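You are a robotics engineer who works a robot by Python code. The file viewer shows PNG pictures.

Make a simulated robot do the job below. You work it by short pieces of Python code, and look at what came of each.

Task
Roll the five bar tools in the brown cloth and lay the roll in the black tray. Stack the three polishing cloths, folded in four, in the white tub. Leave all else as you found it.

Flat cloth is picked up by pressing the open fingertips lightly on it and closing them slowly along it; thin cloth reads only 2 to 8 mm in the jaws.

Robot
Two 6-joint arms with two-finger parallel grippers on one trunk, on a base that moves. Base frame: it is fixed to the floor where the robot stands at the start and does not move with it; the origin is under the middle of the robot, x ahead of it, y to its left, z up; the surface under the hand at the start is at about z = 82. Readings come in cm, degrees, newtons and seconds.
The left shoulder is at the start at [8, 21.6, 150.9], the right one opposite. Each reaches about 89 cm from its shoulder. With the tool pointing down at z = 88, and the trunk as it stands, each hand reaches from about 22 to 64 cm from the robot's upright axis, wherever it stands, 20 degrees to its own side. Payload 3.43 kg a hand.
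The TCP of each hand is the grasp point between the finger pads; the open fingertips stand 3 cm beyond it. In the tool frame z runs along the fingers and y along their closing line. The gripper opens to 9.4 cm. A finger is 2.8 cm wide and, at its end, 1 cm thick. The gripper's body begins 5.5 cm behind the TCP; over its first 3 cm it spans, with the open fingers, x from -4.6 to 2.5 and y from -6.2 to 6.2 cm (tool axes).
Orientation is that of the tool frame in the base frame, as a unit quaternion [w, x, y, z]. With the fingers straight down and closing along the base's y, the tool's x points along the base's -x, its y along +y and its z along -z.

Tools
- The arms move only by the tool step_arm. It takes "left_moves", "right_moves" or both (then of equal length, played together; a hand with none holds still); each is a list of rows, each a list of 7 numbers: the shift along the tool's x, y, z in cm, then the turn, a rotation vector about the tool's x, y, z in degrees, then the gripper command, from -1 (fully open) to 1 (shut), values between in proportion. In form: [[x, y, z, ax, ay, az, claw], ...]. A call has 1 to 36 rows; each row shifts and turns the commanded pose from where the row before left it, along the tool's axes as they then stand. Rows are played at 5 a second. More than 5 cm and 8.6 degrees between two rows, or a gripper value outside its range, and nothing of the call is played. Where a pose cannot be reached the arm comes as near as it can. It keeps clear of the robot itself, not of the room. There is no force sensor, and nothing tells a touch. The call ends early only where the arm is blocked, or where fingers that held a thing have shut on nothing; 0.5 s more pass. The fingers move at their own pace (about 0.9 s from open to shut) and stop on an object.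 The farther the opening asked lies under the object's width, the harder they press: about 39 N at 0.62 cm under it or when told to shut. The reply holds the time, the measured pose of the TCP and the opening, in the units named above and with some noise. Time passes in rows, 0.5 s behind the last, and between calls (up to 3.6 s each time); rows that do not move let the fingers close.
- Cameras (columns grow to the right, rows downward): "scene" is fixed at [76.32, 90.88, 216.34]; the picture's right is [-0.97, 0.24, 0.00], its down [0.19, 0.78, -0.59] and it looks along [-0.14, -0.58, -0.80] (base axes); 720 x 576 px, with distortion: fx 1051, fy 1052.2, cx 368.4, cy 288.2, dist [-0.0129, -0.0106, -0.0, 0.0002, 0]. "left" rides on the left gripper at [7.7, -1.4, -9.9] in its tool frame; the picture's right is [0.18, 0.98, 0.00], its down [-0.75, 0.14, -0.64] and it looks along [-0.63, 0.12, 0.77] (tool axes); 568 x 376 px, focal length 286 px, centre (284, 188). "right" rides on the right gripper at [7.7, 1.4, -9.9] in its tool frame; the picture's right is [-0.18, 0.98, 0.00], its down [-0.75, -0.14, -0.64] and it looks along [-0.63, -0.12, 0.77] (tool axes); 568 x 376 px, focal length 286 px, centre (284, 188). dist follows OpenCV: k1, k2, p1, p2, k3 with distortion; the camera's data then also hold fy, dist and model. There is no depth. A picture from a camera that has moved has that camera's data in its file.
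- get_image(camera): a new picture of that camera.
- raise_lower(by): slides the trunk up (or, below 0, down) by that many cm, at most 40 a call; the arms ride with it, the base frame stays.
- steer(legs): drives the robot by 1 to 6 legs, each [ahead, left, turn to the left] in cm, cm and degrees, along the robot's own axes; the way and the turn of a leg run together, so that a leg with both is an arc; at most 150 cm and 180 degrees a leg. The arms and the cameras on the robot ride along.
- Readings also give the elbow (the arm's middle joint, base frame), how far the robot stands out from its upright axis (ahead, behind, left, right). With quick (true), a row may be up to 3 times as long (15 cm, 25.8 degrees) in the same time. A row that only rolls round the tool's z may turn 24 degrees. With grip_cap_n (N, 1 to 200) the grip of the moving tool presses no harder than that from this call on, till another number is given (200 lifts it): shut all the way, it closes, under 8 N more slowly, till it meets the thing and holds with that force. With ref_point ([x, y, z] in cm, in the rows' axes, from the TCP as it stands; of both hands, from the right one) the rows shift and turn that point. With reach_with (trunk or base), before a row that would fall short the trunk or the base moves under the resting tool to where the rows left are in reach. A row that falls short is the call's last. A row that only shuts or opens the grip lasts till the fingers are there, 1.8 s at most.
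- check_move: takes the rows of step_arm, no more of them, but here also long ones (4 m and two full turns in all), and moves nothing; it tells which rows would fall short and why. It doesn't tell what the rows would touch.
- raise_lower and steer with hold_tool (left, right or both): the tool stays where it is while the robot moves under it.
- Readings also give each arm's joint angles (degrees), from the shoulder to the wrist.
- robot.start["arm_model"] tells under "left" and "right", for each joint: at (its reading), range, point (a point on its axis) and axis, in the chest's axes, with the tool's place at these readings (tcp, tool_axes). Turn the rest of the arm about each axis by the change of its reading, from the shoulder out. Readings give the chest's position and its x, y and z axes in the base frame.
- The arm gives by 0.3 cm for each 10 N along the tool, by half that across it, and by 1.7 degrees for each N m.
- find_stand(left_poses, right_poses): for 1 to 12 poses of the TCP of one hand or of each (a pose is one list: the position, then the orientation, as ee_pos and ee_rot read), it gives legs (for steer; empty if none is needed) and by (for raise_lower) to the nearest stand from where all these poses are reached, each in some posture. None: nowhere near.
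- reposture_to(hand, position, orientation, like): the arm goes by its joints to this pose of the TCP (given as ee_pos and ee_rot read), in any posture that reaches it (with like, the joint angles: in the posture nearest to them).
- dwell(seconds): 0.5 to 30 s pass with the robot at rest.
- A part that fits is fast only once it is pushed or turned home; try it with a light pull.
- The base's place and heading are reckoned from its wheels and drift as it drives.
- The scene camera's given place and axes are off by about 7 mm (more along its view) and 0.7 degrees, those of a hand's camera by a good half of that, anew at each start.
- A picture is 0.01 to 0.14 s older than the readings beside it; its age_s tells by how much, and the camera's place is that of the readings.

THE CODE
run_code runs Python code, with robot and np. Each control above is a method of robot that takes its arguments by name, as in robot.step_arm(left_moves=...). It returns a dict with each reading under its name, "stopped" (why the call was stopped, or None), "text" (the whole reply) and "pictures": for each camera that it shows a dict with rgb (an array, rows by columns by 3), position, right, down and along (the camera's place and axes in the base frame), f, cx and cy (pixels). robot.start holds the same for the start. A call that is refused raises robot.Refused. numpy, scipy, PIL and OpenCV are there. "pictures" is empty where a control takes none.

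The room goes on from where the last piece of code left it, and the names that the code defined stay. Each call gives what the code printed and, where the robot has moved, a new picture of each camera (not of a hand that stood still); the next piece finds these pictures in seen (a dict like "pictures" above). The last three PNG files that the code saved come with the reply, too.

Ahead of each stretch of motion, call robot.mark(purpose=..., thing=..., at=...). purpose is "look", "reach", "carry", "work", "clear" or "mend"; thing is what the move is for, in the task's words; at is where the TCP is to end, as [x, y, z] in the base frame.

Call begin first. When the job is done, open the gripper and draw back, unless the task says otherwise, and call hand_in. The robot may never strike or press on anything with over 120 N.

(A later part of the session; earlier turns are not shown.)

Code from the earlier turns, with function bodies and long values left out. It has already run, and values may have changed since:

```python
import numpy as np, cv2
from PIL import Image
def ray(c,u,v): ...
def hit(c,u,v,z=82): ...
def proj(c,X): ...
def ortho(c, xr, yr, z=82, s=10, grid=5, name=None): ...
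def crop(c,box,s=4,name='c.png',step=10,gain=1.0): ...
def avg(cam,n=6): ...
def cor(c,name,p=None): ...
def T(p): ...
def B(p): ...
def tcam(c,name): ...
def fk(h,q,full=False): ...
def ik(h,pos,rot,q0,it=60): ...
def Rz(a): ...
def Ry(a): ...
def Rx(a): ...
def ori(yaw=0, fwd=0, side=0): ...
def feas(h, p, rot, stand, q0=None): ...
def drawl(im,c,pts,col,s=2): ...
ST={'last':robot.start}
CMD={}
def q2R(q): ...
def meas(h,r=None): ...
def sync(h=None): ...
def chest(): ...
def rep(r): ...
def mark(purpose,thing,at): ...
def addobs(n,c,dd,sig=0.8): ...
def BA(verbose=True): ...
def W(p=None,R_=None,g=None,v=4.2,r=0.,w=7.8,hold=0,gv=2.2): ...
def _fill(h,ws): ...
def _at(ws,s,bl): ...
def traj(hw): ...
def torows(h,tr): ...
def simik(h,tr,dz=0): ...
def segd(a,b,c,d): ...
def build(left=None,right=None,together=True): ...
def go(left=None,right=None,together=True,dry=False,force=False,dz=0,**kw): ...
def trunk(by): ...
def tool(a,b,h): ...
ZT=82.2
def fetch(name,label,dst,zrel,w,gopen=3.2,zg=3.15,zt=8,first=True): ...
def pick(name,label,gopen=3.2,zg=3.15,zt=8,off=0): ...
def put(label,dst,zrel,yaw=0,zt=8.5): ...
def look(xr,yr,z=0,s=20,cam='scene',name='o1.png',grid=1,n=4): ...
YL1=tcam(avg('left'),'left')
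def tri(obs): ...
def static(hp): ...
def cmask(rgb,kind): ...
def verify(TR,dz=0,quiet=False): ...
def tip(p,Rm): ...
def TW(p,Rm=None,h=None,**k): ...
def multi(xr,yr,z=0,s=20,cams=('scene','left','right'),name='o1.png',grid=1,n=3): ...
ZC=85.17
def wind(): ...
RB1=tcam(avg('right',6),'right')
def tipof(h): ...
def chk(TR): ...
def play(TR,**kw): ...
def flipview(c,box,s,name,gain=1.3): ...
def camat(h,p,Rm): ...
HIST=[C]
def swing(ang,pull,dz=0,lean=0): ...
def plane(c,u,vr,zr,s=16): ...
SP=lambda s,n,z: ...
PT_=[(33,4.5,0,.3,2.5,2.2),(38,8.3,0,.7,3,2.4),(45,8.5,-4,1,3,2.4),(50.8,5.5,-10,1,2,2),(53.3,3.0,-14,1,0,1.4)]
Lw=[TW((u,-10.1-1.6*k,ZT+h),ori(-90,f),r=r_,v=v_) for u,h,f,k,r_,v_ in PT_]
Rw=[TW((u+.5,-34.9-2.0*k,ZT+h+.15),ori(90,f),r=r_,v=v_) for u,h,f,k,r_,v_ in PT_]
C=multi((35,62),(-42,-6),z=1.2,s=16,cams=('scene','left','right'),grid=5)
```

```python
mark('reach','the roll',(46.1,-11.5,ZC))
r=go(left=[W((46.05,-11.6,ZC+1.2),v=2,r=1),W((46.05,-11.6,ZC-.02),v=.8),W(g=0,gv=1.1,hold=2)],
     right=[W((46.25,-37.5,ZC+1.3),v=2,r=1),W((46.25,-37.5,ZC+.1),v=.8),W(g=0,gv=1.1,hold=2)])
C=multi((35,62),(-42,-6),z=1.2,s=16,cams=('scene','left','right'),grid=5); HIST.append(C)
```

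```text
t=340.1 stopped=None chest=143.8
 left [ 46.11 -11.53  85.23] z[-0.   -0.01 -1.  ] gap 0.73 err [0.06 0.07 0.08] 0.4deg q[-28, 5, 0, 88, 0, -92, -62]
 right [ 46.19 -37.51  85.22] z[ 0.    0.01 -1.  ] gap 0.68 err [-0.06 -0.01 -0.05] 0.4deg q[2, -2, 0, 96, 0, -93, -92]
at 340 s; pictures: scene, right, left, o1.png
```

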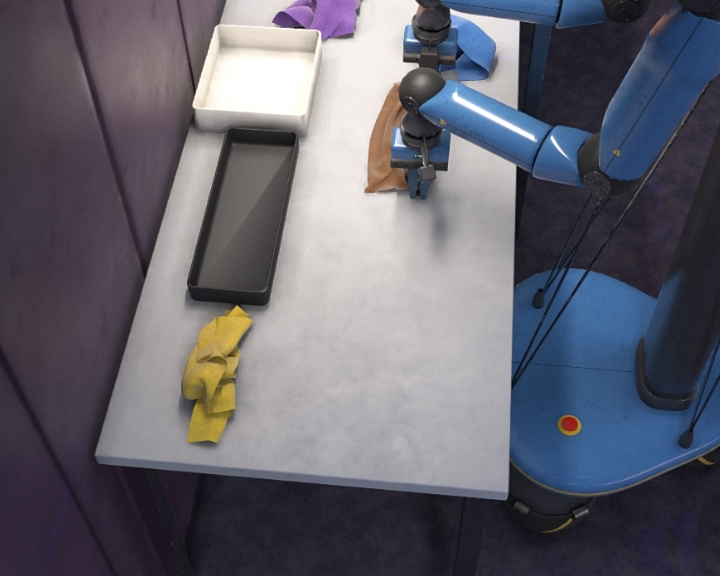

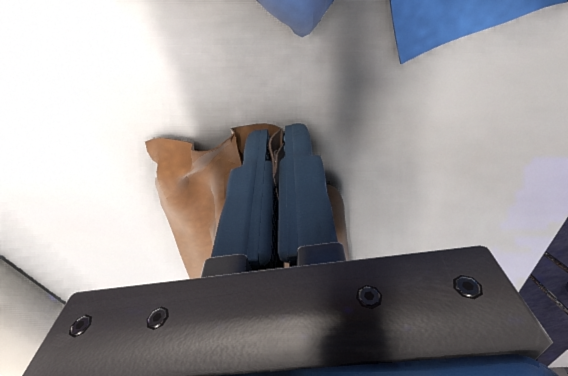

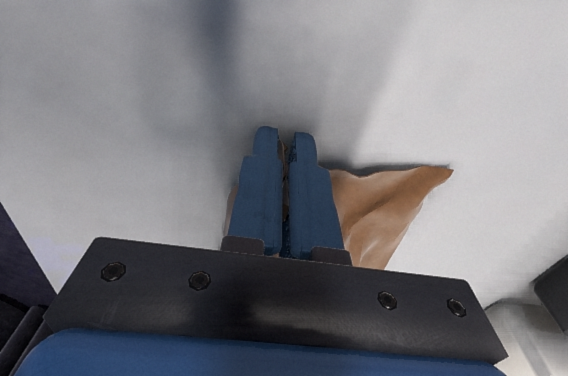

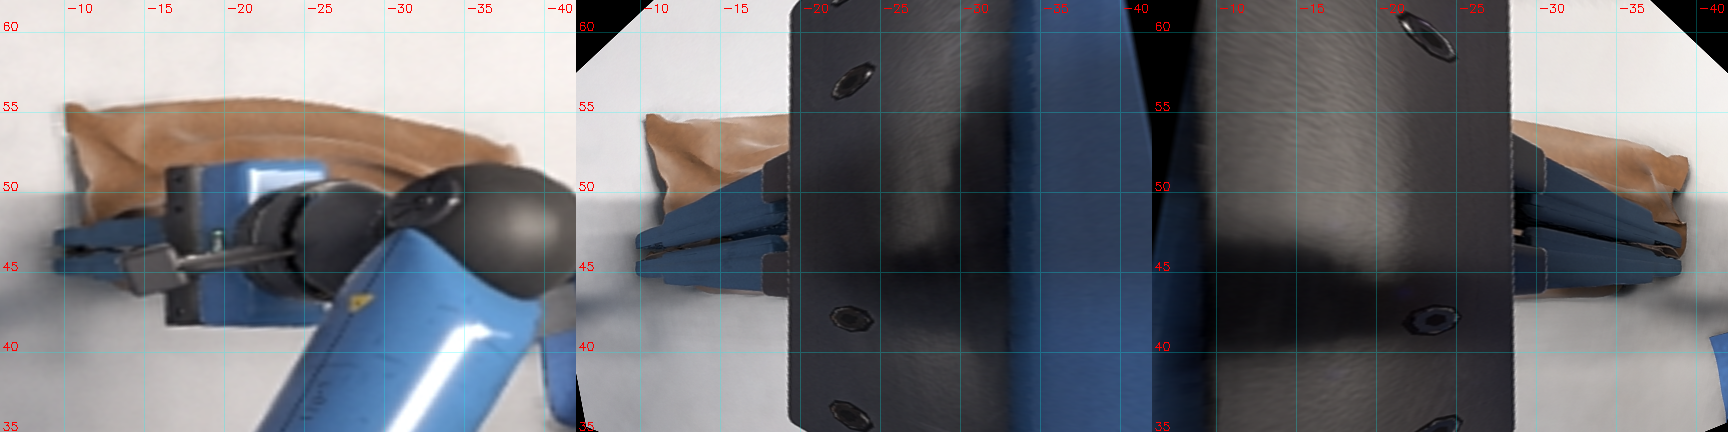

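```python
print({k:v for k,v in ST['last'].items() if k not in('pictures','text')})
mark('carry','the roll',(74.5,-2.7,ZT+4))
r=go(left=[W((47,-11.6,ZC+3),v=1.2,r=1),W((51,-11.6,ZC+7.5),v=1.8)],right=[W((47.2,-37.5,ZC+3.1),v=1.2,r=1),W((51.2,-37.5,ZC+7.6),v=1.8)])
C=multi((35,62),(-42,-6),z=6,s=16,cams=('scene','left','right'),grid=5); HIST.append(C)
```

```text
{'stopped': None, 'clock': 340.1, 'left_ee_pos': [39.09, -27.03, 85.23], 'left_ee_rot': [0.002, 0.823, 0.569, -0.003], 'left_finger_gap': 0.73, 'left_joint angles': [-28.0, 4.9, 0.0, 87.7, 0.4, -92.4, -61.9], 'left_elbow': [18.1, -2.9, 108.0], 'right_ee_pos': [30.02, -51.38, 85.22], 'right_ee_rot': [0.003, -0.57, 0.822, 0.001], 'right_finger_gap': 0.68, 'right_joint angles': [2.0, -2.1, 0.0, 95.6, 0.3, -93.4, -92.3], 'right_elbow': [0.5, -39.0, 107.5], "left joints allow a turn about the tool's z of": [110.0, -230.0], "right joints allow a turn about the tool's z of": [260.0, -80.0], 'trunk travel left (down, up)': [-77.0, 7.0], 'robot x, y, heading': [-1.64, -14.75, -20.9], 'stands out': [47.0, 39.0, 37.0, 34.0], 'chest position': [-1.47, -15.12, 143.81], 'chest axes': [[0.9346, -0.3557, 0.0], [0.3557, 0.9346, 0.0], [-0.0001, 0.0, 1.0]]}
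t=341.9 stopped=None chest=143.8
 left [ 51.1  -11.48  92.75] z[-0.   -0.01 -1.  ] gap 0.70 err [0.1  0.12 0.08] 0.4deg q[-25, 12, 0, 92, 0, -104, -65]
 right [ 51.13 -37.52  92.63] z[-0.  0. -1.] gap 0.68 err [-0.07 -0.02 -0.14] 0.2deg q[2, 6, 0, 99, 0, -106, -92]
at 342 s; pictures: scene, right, left, o1.png
```

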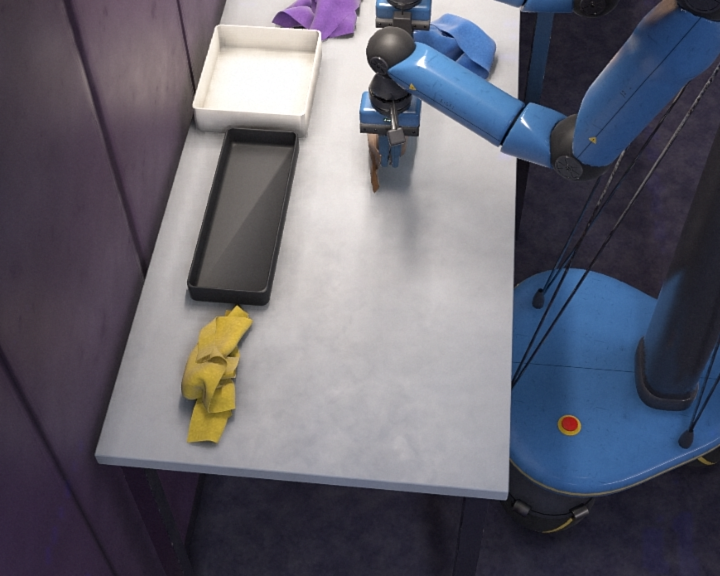

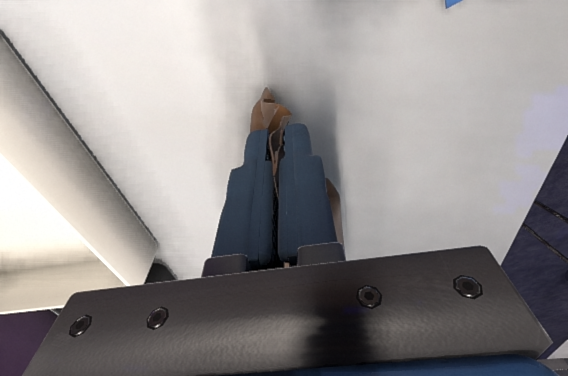

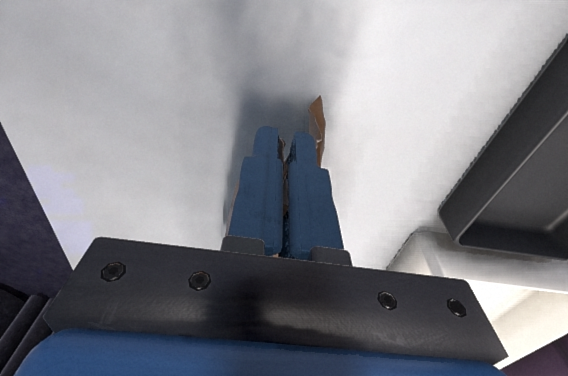

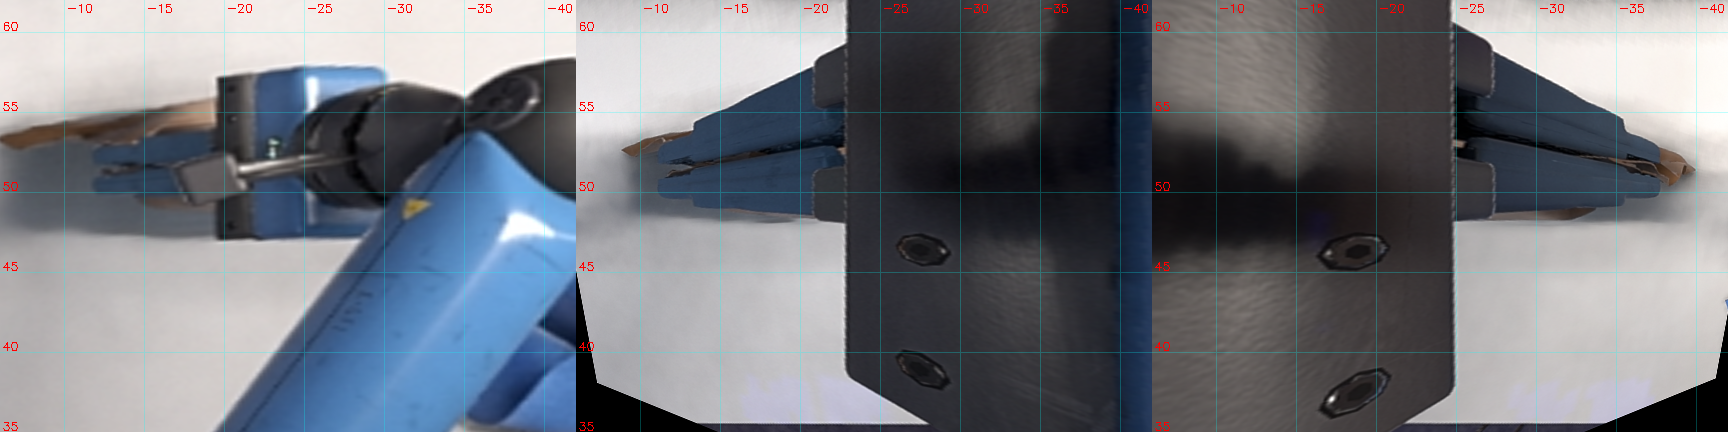

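```python
print('tail',tri([(C['scene'],(376,191)),(C['left'],(320,96))]))
St=C['scene']
for px in[(538,303),(687,442)]:
    print([hit(St,*px,z).round(1) for z in(20,28,35)])
for stand in[(4,-15,0,143.8),(4,-3,0,136),(10,-3,0,143.8),(12,-3,0,143.8)]:
    for f in(0,12,25):
        o=[]
        for h,v_,y in(('left',10.3,-90),('right',-15.7,90)):
            Rm=ori(y,f); q,ep,er,pts=feas(h,tip((76,v_,ZT+.6),Rm),Rm,stand); o.append((round(ep,2),round(er,1),int(q[3])))
        print(stand,f,o)
```

```text
tail (array([ 53.61, -10.76,  83.13]), [[-0.4, -0.2], [-1.0, -0.5]])
[array([ 19. , -36.8,  20. ]), array([ 19.9, -30.8,  28. ]), array([ 20.6, -25.5,  35. ])]
[array([-12.3,  -3. ,  20. ]), array([-10.2,   1.7,  28. ]), array([-8.3,  5.7, 35. ])]
(4, -15, 0, 143.8) 0 [(np.float64(5.47), np.float64(1.8), 18), (np.float64(7.85), np.float64(2.9), 17)]
(4, -15, 0, 143.8) 12 [(np.float64(2.13), np.float64(0.7), 2), (np.float64(4.63), np.float64(1.6), 17)]
(4, -15, 0, 143.8) 25 [(np.float64(0.01), np.float64(0.0), 33), (np.float64(1.86), np.float64(1.0), 17)]
(4, -3, 0, 136) 0 [(np.float64(2.52), np.float64(0.9), 19), (np.float64(2.68), np.float64(1.2), 23)]
(4, -3, 0, 136) 12 [(np.float64(0.01), np.float64(0.0), 36), (np.float64(0.01), np.float64(0.0), 35)]
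(4, -3, 0, 136) 25 [(np.float64(0.0), np.float64(0.0), 56), (np.float64(0.0), np.float64(0.0), 56)]
(10, -3, 0, 143.8) 0 [(np.float64(1.34), np.float64(0.6), 23), (np.float64(1.4), np.float64(1.0), 25)]
(10, -3, 0, 143.8) 12 [(np.float64(0.0), np.float64(0.0), 43), (np.float64(0.0), np.float64(0.0), 43)]
(10, -3, 0, 143.8) 25 [(np.float64(0.0), np.float64(0.0), 58), (np.float64(0.01), np.float64(0.0), 58)]
(12, -3, 0, 143.8) 0 [(np.float64(0.0), np.float64(0.0), 25), (np.float64(0.01), np.float64(0.0), 24)]
(12, -3, 0, 143.8) 12 [(np.float64(0.0), np.float64(0.0), 52), (np.float64(0.0), np.float64(0.0), 52)]
(12, -3, 0, 143.8) 25 [(np.float64(0.01), np.float64(0.0), 64), (np.float64(0.01), np.float64(0.0), 64)]
at 342 s; pictures: none, as the robot has not moved
```

```python
mark('carry','the roll',(57,-12.5,ZC+7.5))
r=robot.steer(legs=[[6.5,12,0]]); ST['last']=r; sync(); rep(r); print(r['robot x, y, heading'],chest()[0])
C={k:tcam(avg(k,4),k) for k in ('scene','left','right')}; HIST.append(C)
# check the table frame against the tray as seen by the hand cameras
a=[ortho(C[k],(60,84),(-26,20),z=ZT+4,s=14,grid=2) for k in C]
Image.fromarray(np.concatenate(a,0)).save('o1.png')
```

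```text
t=351.8 stopped=None chest=143.8
 left [57.67  0.11 92.73] z[-0.   -0.01 -1.  ] gap 0.70 err [0. 0. 0.] 0.0deg q[-25, 12, 0, 92, 0, -104, -65]
 right [ 57.72 -25.96  92.6 ] z[-0.  0. -1.] gap 0.68 err [0. 0. 0.] 0.0deg q[2, 6, 0, 99, 0, -106, -92]
[8.96, -6.36, -20.6] [ 10.68  -3.03 143.8 ]
at 352 s; pictures: scene, right, left, o1.png
```

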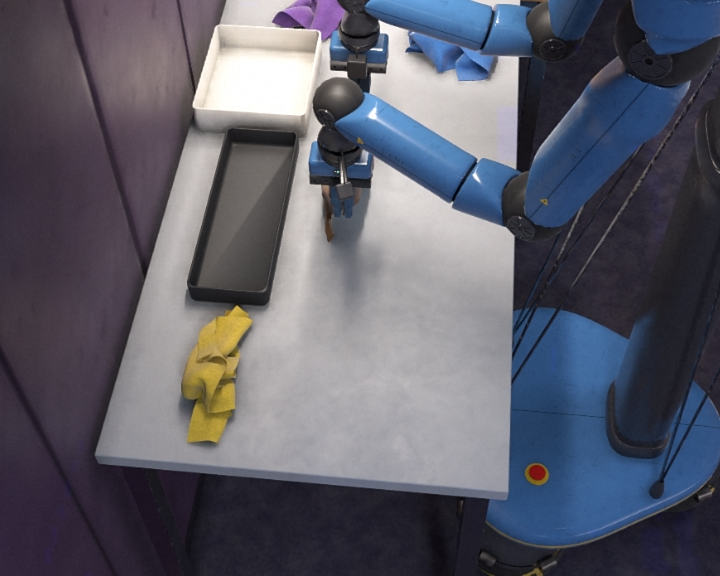

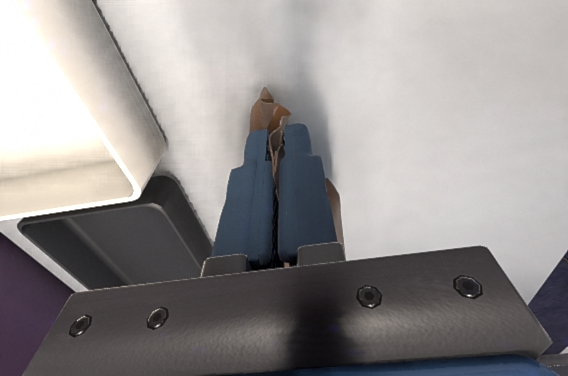

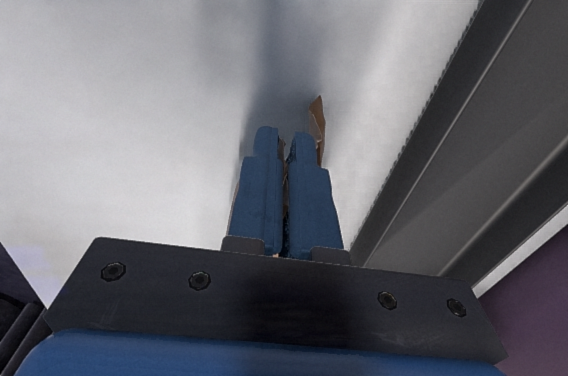

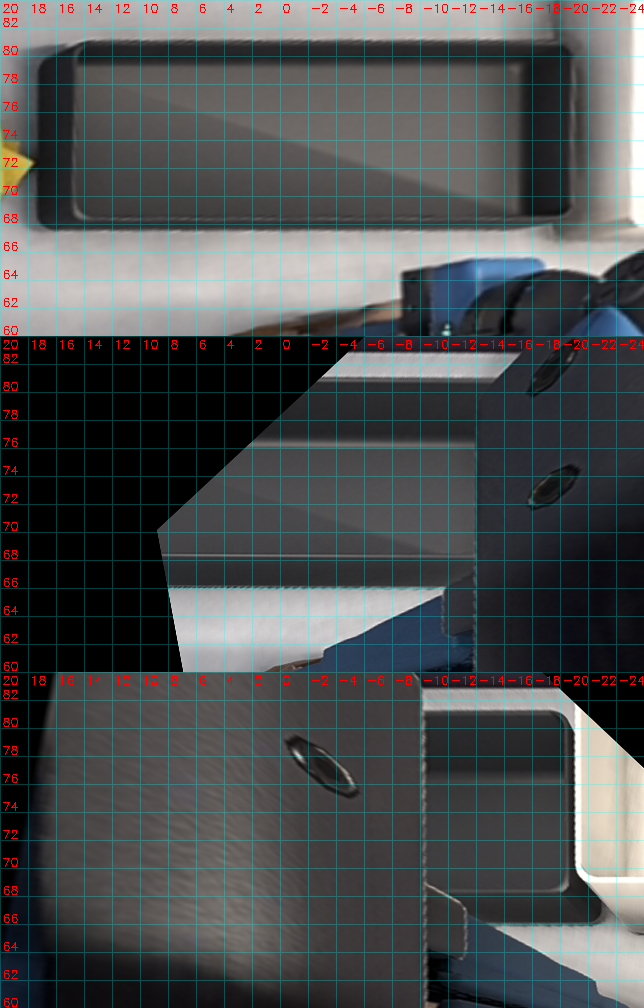

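```python
hw=(CMD['left'][0][1]-CMD['right'][0][1])/2; print(hw)
PT_=[(62,-3.2,7.3,6,3,3),(70.5,-2.9,6.3,14,2.5,2.2),(73,-2.9,4.4,16,1.5,1.5),(75.1,-2.9,1.8,16,0,1.1)]
Lw=[TW((u,v+hw,ZT+h),ori(-90,f),r=r_,v=v_) for u,v,h,f,r_,v_ in PT_]
Rw=[TW((u+.1,v-hw,ZT+h+.15),ori(90,f),r=r_,v=v_) for u,v,h,f,r_,v_ in PT_]
mark('carry','the roll',(74.3,-2.9,ZT+4.7))
TR=go(left=Lw,right=Rw,dry=True); play(TR)
C=multi((62,86),(-24,18),z=2,s=14,cams=('scene','left','right'),grid=5); HIST.append(C)
```

```text
13.03543295296266
left rows 13 ik miss 0.02cm 0.0deg @12 max dq 4 j6 min -103 j4 min 59 elbow zmin 109 body low 8.3 qend [-9, 26, 0, 59, -3, -70, -80]
right rows 13 ik miss 0.02cm 0.0deg @12 max dq 4 j6 min -104 j4 min 58 elbow zmin 108 body low 8.4 qend [-10, 27, 0, 58, -3, -69, -80]
arm-arm clearance 17.1 @5
t=354.8 stopped=None chest=143.8
 left [74.28 10.16 86.89] z[ 0.28  0.   -0.96] gap 0.70 err [0.01 0.02 0.01] 0.1deg q[-9, 26, 0, 59, -3, -70, -80]
 right [ 74.34 -15.88  87.08] z[ 0.28 -0.   -0.96] gap 0.68 err [-0.03  0.05  0.05] 0.2deg q[-10, 26, 0, 59, -3, -70, -79]
at 355 s; pictures: scene, right, left, o1.png
```

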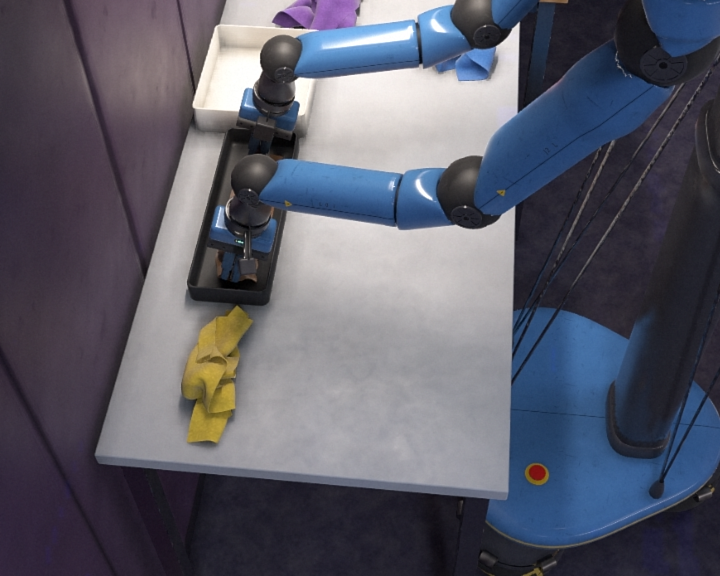

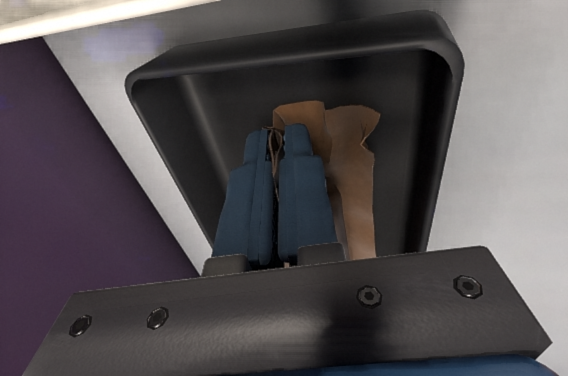

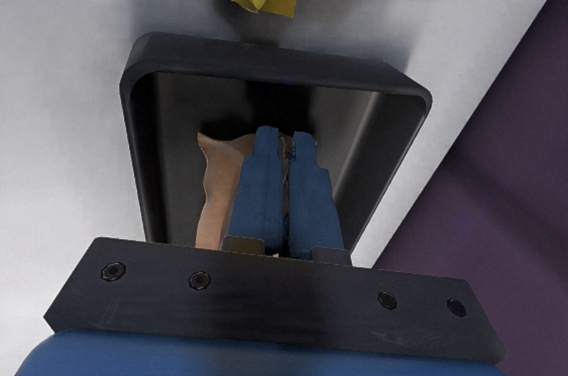

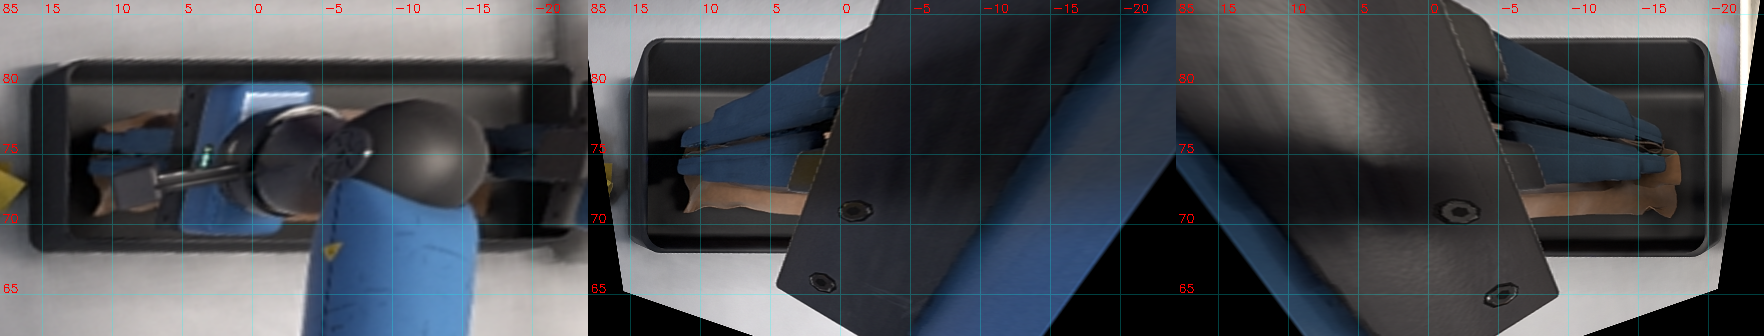

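```python
S_=tcam(avg('scene',12),'scene')
crop(S_,(170,295,265,450),7,'a.png',gain=.9)
Image.fromarray(cv2.resize(YL1['rgb'],None,fx=2,fy=2,interpolation=cv2.INTER_CUBIC)).save('b.png'); print(YL1['position'],YL1['along'])
Image.fromarray(cv2.resize(RB1['rgb'],None,fx=2,fy=2,interpolation=cv2.INTER_CUBIC)).save('c.png'); print(RB1['position'],RB1['along'])
```

```text
[65.83 36.98 95.32] [ 0.05 -0.64 -0.77]
[ 34.5  -31.85 105.69] [ 0.63 -0.16 -0.76]
at 355 s; pictures: a.png, b.png, c.png
```

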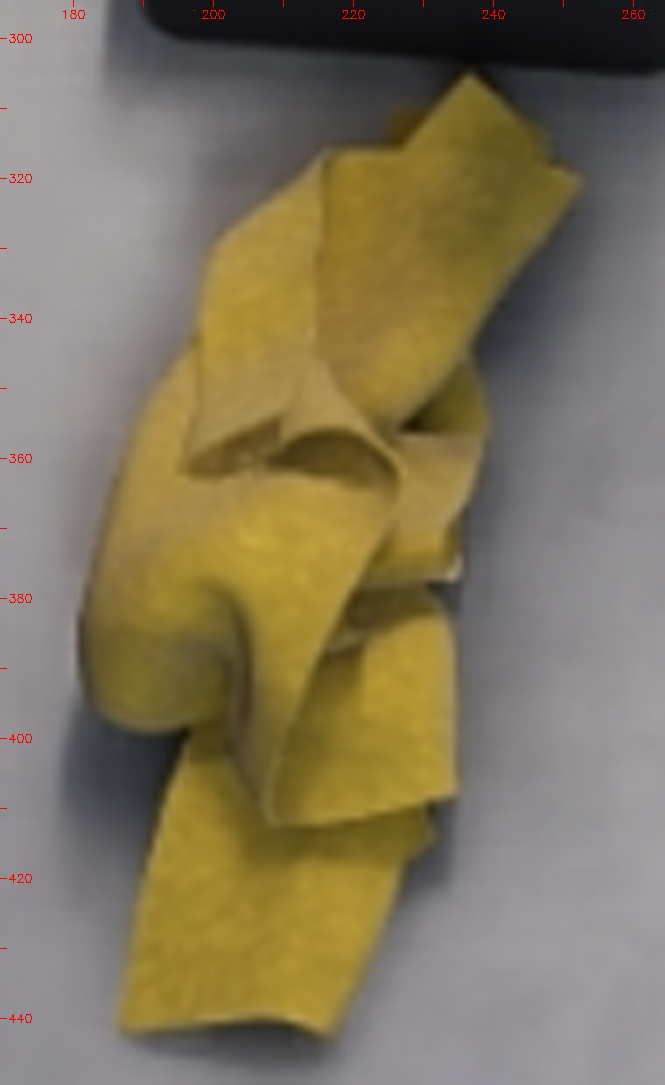

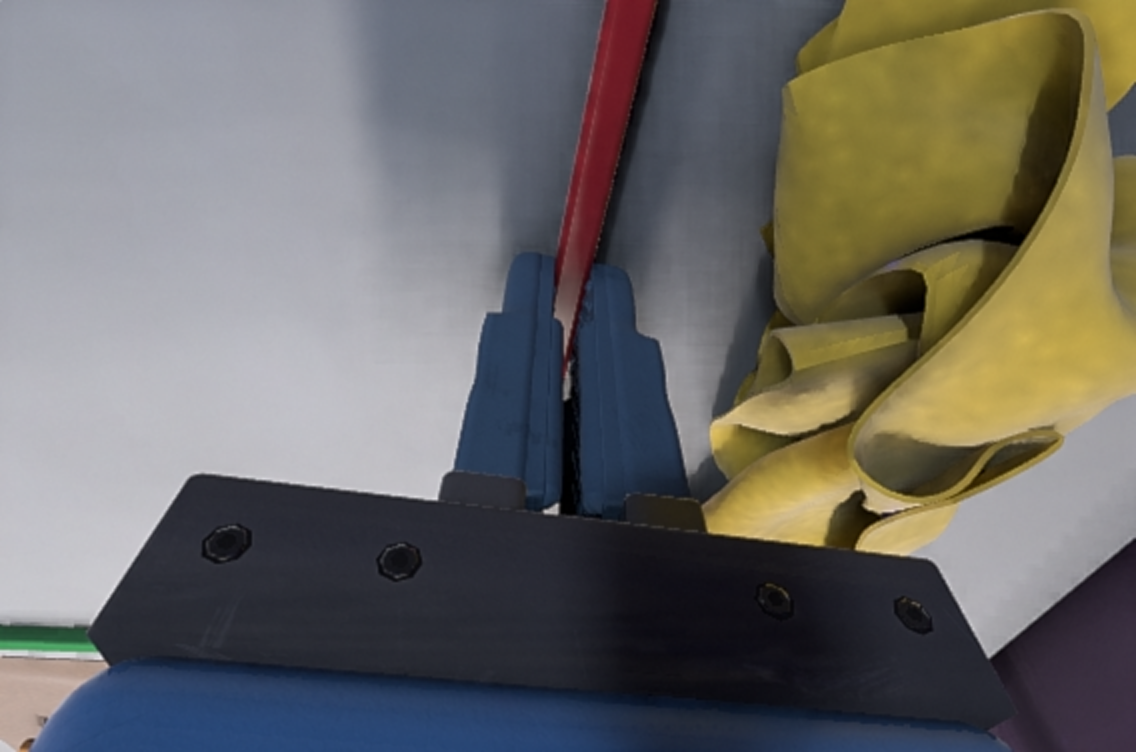

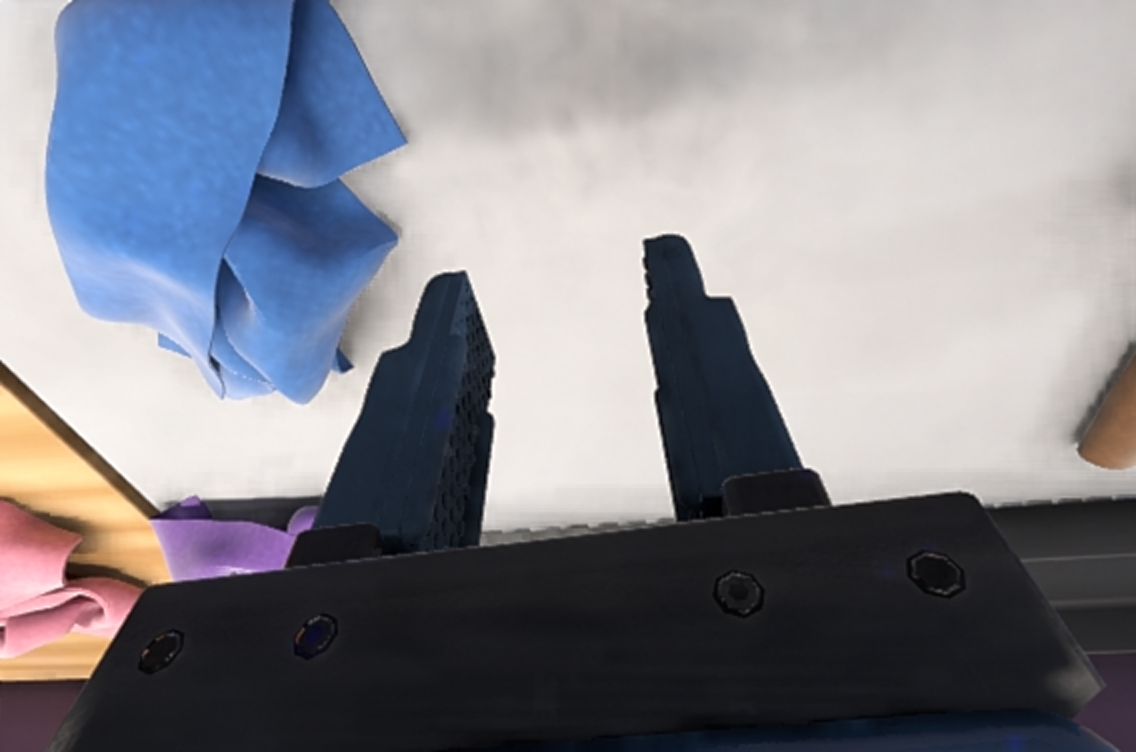

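```python
mark('clear','the roll',(74,-2.9,ZT+10))
go(left=[TW((74.8,-2.9+hw,ZT+1.35),ori(-90,14),v=.8),W(g=3.2,gv=9,hold=1)],right=[TW((74.9,-2.9-hw,ZT+1.45),ori(90,14),v=.8),W(g=3.2,gv=9,hold=1)])
mark('reach','yellow polishing cloth',(72,38,ZT+12))
Lw=[TW((73.5,11,ZT+9),ori(-90,16),v=2.5,r=3),TW((73,38,ZT+9.5),ori(-90,16),g=3,v=4)]
Rw=[TW((73.5,-16.5,ZT+9),ori(90,16),v=2.5,r=3),TW((54,-12,ZT+14),ori(90,10,25),g=4,v=4)]
TR=go(left=Lw,right=Rw,dry=True); play(TR)
C={k:tcam(avg(k,8),k) for k in ('scene','left','right')}; HIST.append(C)
crop(C['scene'],(180,115,310,310),5,'a.png',gain=1.3)
Image.fromarray(cv2.resize(C['left']['rgb'],None,fx=2.2,fy=2.2,interpolation=cv2.INTER_CUBIC)).save('b.png')
```

```text
t=356.2 stopped=None chest=143.8
 left [74.04 10.17 86.53] z[ 0.25 -0.   -0.97] gap 3.20 err [-0.03  0.04  0.07] 0.4deg q[-9, 27, 0, 58, -2, -70, -80]
 right [ 74.1  -15.93  86.63] z[ 0.24  0.   -0.97] gap 3.17 err [-0.07  0.01  0.07] 0.2deg q[-10, 28, 0, 56, -2, -70, -80]
left rows 11 ik miss 0.00cm 0.0deg @1 max dq 7 j6 min -86 j4 min 61 elbow zmin 111 body low 9.3 qend [22, 27, 0, 72, 6, -84, -112]
right rows 11 ik miss 0.00cm 0.0deg @1 max dq 8 j6 min -100 j4 min 60 elbow zmin 107 body low 9.4 qend [-5, -4, 0, 118, 24, -100, -75]
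arm-arm clearance 17.3 @0
t=359.1 stopped=None chest=143.8
 left [72.11 38.02 94.67] z[ 0.27  0.   -0.96] gap 3.20 err [-0.06  0.02  0.09] 0.3deg q[22, 27, 0, 72, 6, -84, -112]
 right [ 53.46 -13.25  98.93] z[ 0.18  0.42 -0.89] gap 3.87 err [-0.02  0.    0.05] 0.3deg q[-5, -4, 0, 119, 24, -100, -75]
at 359 s; pictures: scene, right, left, a.png, b.png
```

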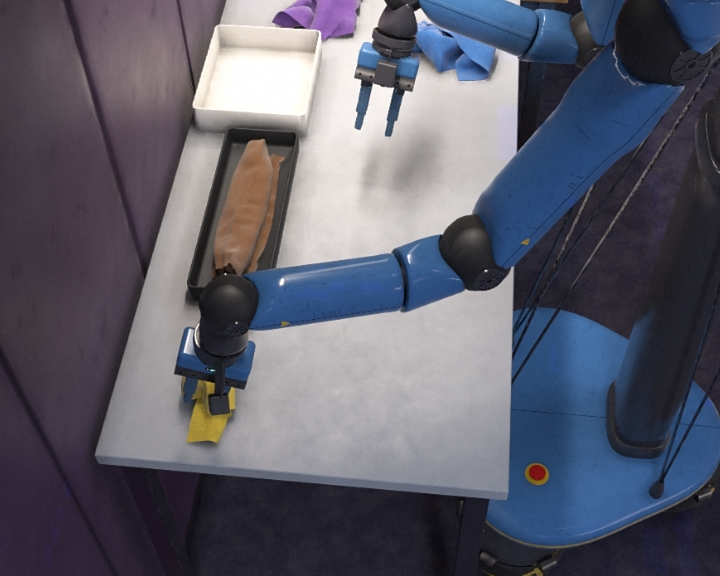

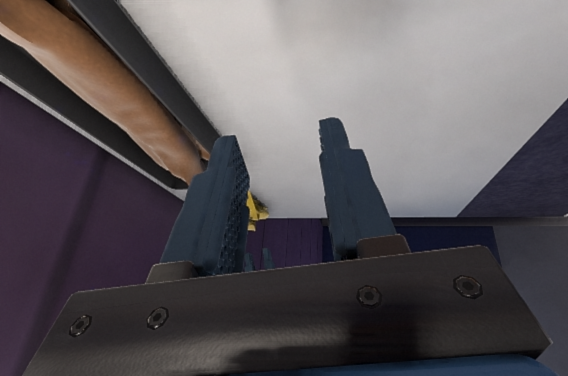

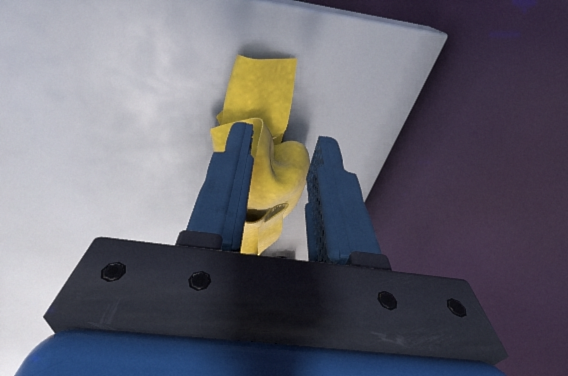

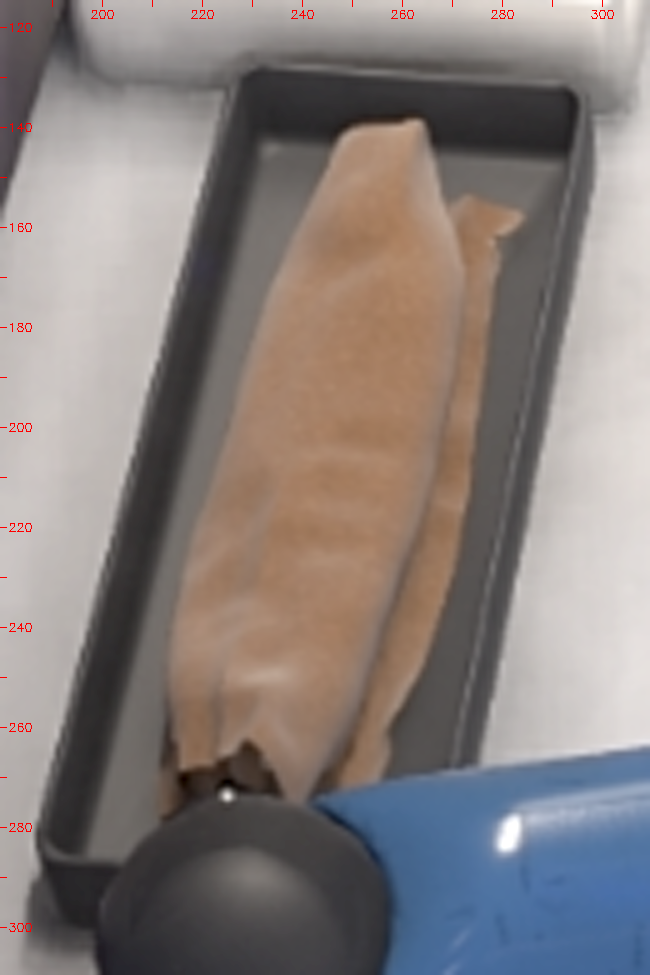

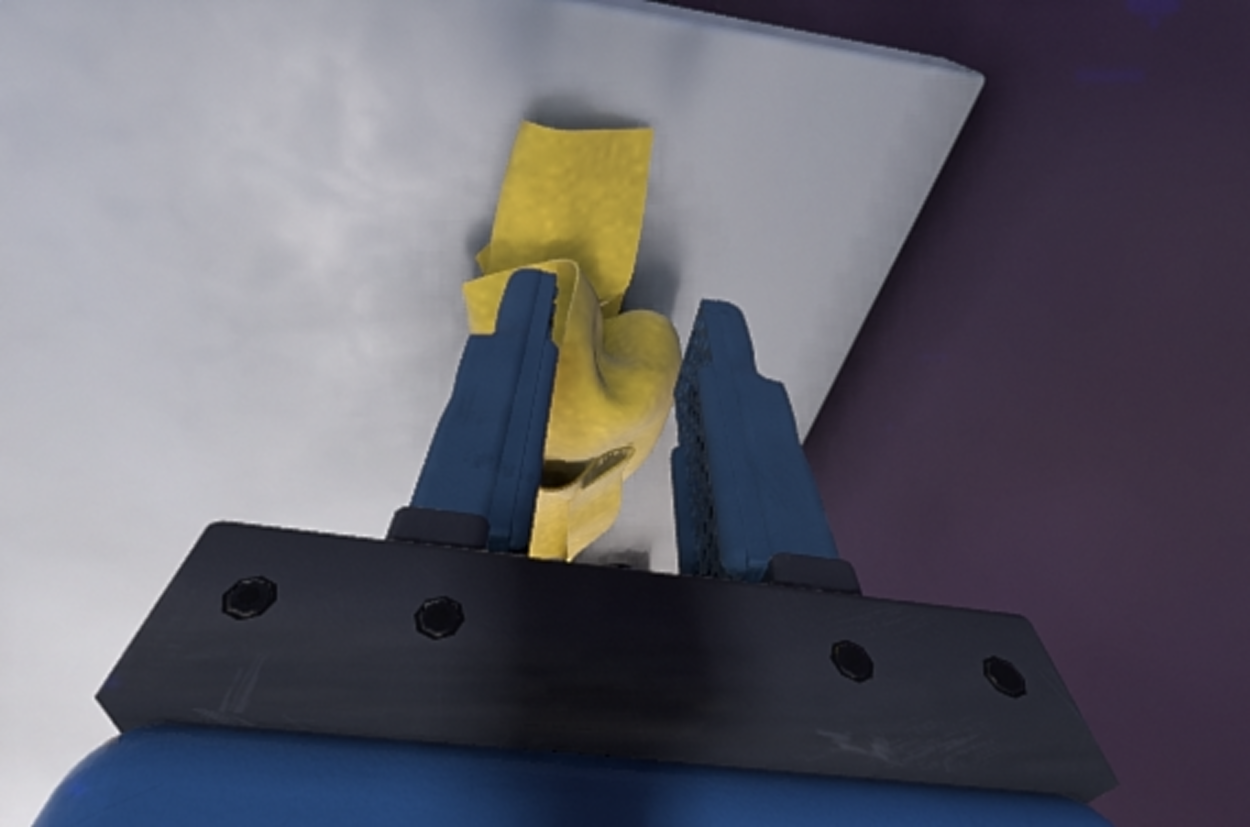

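```python
crop(C['left'],(195,35,325,165),8,'a.png',gain=1.0)
Sy=S_
print('far',tri([(Sy,(186.7,442.3)),(C['left'],(296.5,58))]))
print('near',tri([(Sy,(216.8,443)),(C['left'],(238.3,55))]))
print('mid',tri([(Sy,(235,408.5)),(C['left'],(210,129))]))
print('small',tri([(Sy,(231.5,415)),(C['left'],(216,117))]))
print('ridge',tri([(Sy,(208,412.5)),(C['left'],(261,119))]))
# other views of the yellow cloth collected so far
ims=[]
for i in range(len(HIST)):
    h_=HIST[i]
    if 'left' in h_:
        m=cmask(h_['left']['rgb'],'yellow')
        if m.sum()>2500: print(i,int(m.sum()),h_['left']['position'].round(0))
```

```text
far (array([76.11, 40.29, 83.  ]), [[-0.4, -0.3], [-0.7, -0.6]])
near (array([71.85, 39.89, 82.69]), [[-0.7, 0.0], [-1.5, 0.1]])
mid (array([70.16, 33.91, 82.63]), [[-0.0, 0.1], [-0.0, 0.2]])
small (array([70.71, 34.51, 81.67]), [[-0.1, 0.1], [-0.1, 0.2]])
ridge (array([73.15, 37.01, 86.35]), [[-0.4, -0.4], [-0.9, -0.8]])
0 2715 [29. 19. 98.]
6 7472 [ 47.  28. 100.]
7 15656 [64. 26. 98.]
12 11779 [68. 25. 95.]
16 4255 [ 47. -17.  96.]
27 10503 [ 68.  46. 104.]
at 359 s; pictures: a.png
```

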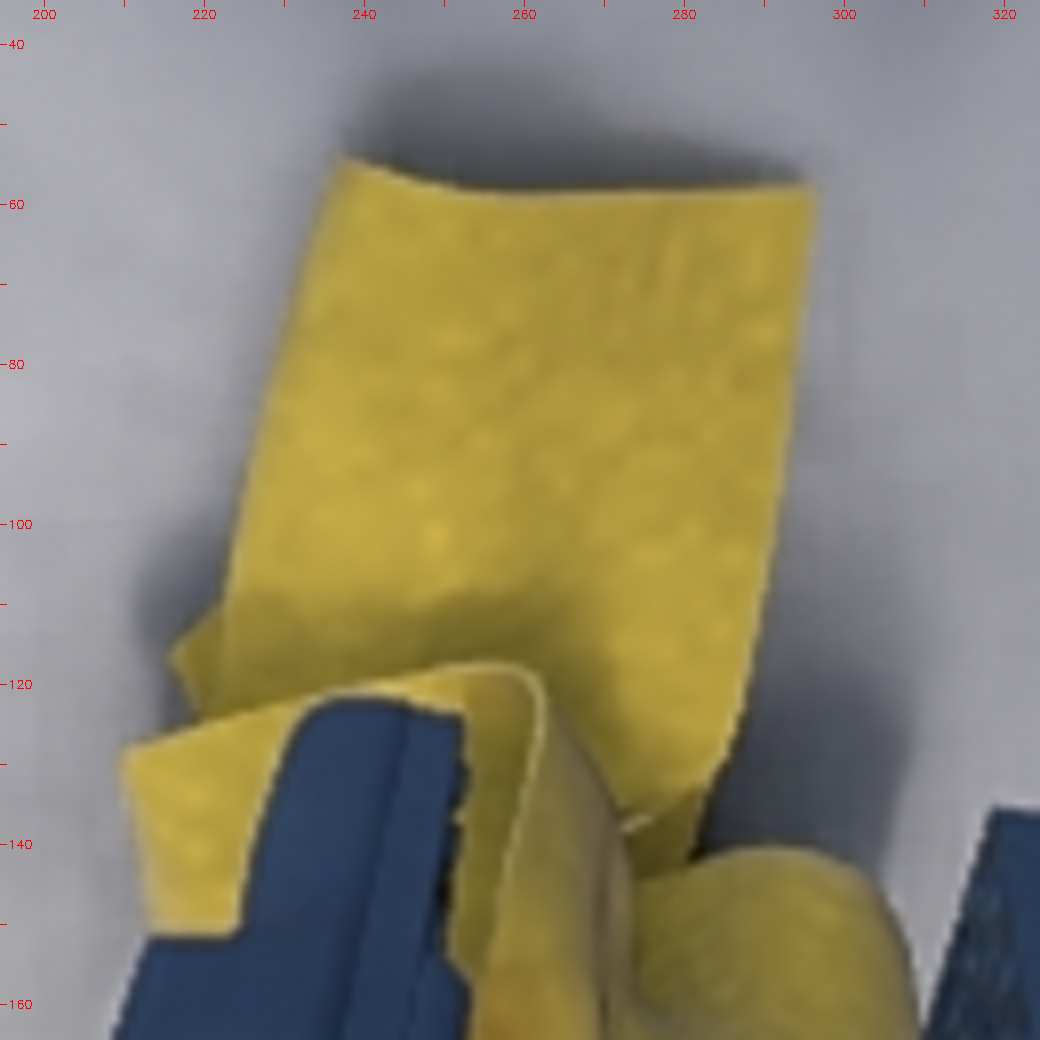

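```python
a=crop(HIST[7]['left'],(400,0,568,170),4,'x.png',gain=1.0); b=crop(HIST[12]['left'],(400,0,568,170),4,'x.png',gain=1.0)
Image.fromarray(np.concatenate([a,b],1)).save('a.png')
crop(HIST[6]['left'],(235,160,510,280),5,'b.png',gain=1.0)
crop(C['right'],(225,170,300,250),10,'c.png',gain=1.2)
```

```text
at 359 s; pictures: a.png, b.png, c.png
```

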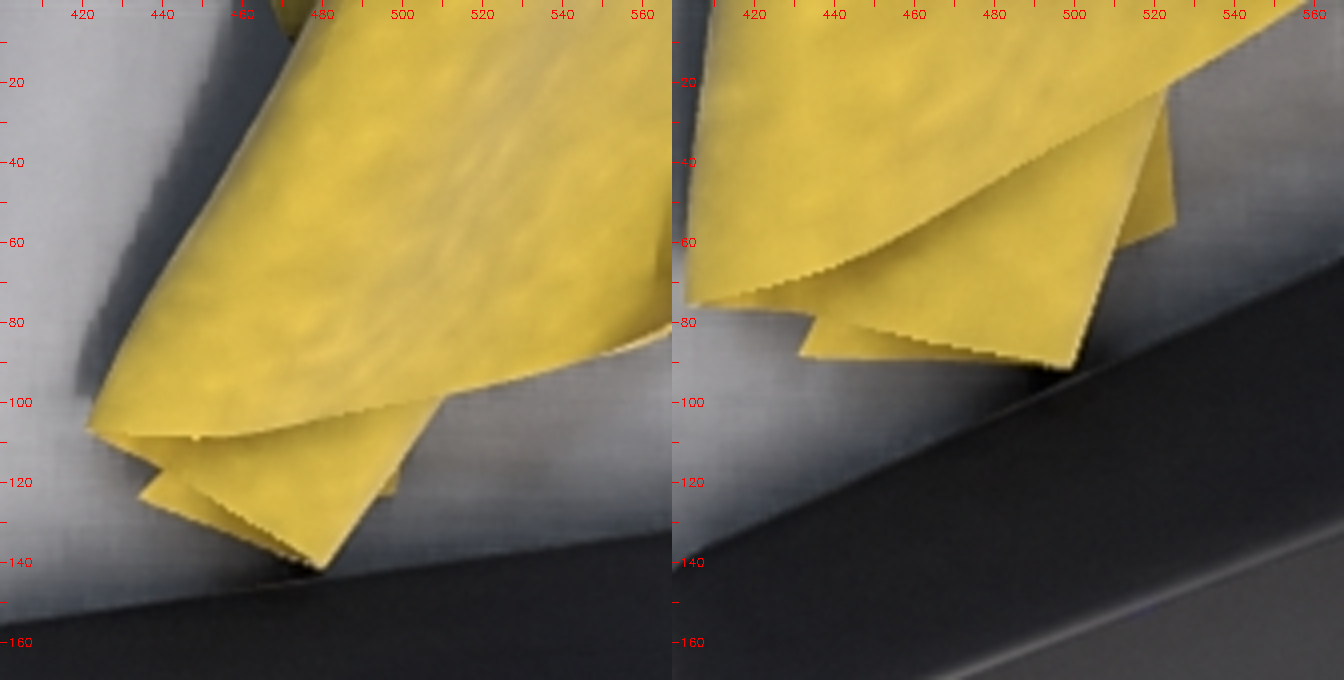

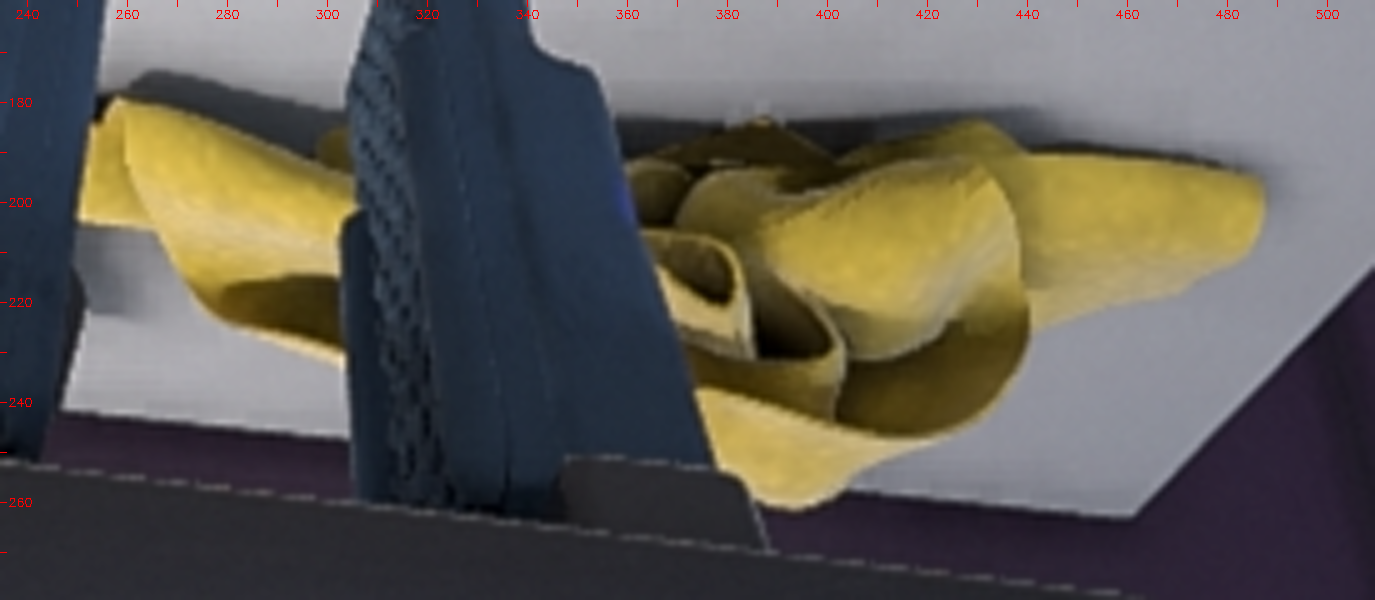

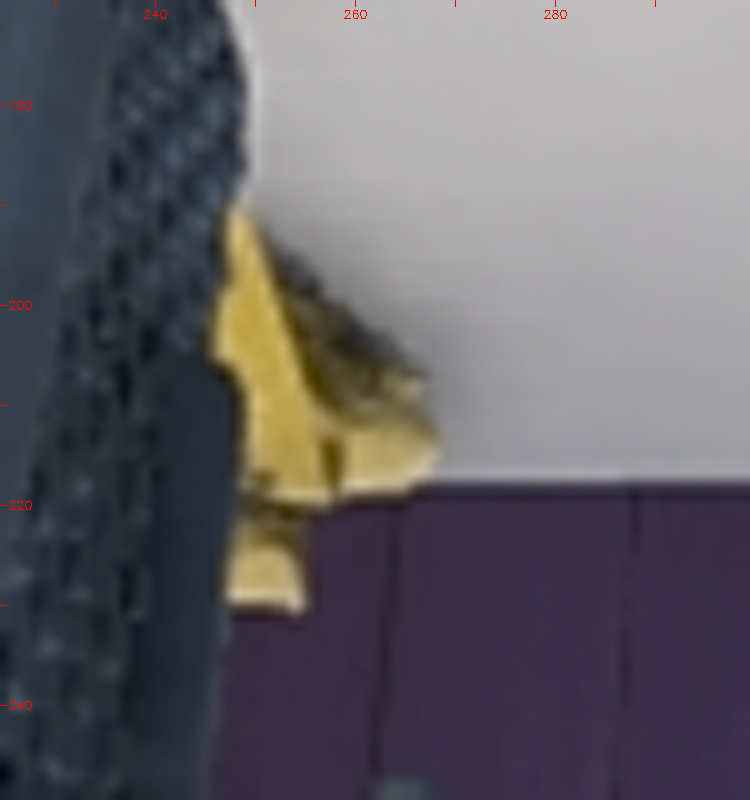

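```python
c0,M0=chest(); print(c0)
tp=hit(C['left'],296.3,57.8,ZT+.8); print(tp)
d=np.array([np.cos(np.radians(48)),np.sin(np.radians(48)),0])
g0=tp-1.0*d; g0[2]=ZC
for cz in(143.8,138,135,133,131):
    for h in(0,143.8-cz+2.5):
        q,ep,er,pts=feas('left',g0+[0,0,h],ori(-42),(c0[0],c0[1],0,cz if h==0 else 143.8)); print(cz,round(h,1),round(ep,2),round(er,1),q.round().astype(int).tolist())
```

```text
[ 10.64  -3.03 143.8 ]
[76.16 40.27 83.  ]
143.8 0 2.97 1.1 [20, 50, 0, 17, 0, -66, -62]
143.8 2.5 1.8 0.6 [20, 51, 0, 17, 0, -68, -62]
138 0 0.31 0.2 [20, 54, 0, 17, 0, -71, -62]
138 8.3 0.0 0.0 [20, 50, 0, 30, 0, -80, -62]
135 0 0.0 0.0 [20, 49, 0, 32, 0, -81, -62]
135 11.3 0.01 0.0 [20, 47, 0, 41, 0, -88, -62]
133 0 0.01 0.0 [20, 47, 0, 40, 0, -87, -62]
133 13.3 0.0 0.0 [20, 46, 0, 46, 0, -92, -62]
131 0 0.01 0.0 [20, 46, 0, 45, 0, -91, -62]
131 15.3 0.0 0.0 [20, 46, 0, 50, 0, -96, -62]
at 359 s; pictures: none, as the robot has not moved
```

```python
mark('reach','yellow polishing cloth',g0)
go(left=[W(g0+[0,0,10.3],ori(-42),g=2.8,w=8.2)])
trunk(-8)
C={k:tcam(avg(k,6),k) for k in ('scene','left')}; HIST.append(C)
ortho(C['left'],(68,82),(32,45),z=ZT+.8,s=50,grid=1,name='o1.png')
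```

```text
t=361.3 stopped=None chest=143.8
 left [75.43 39.5  95.55] z[ 0.  0. -1.] gap 2.89 err [-0.06 -0.02  0.08] 0.2deg q[21, 47, 0, 40, 0, -86, -62]
 right [ 53.43 -13.25  98.93] z[ 0.17  0.42 -0.89] gap 3.87 err [-0.05  0.    0.05] 0.1deg q[-5, -4, 0, 119, 24, -100, -75]
t=362.8 stopped=None chest=135.8
 left [75.43 39.52 87.56] z[ 0.  0. -1.] gap 2.89 err [0. 0. 0.] 0.0deg q[21, 47, 0, 40, 0, -86, -62]
 right [ 53.43 -13.23  91.  ] z[ 0.17  0.42 -0.89] gap 3.87 err [0. 0. 0.] 0.0deg q[-5, -4, 0, 119, 24, -100, -75]
at 363 s; pictures: scene, right, left, o1.png
```

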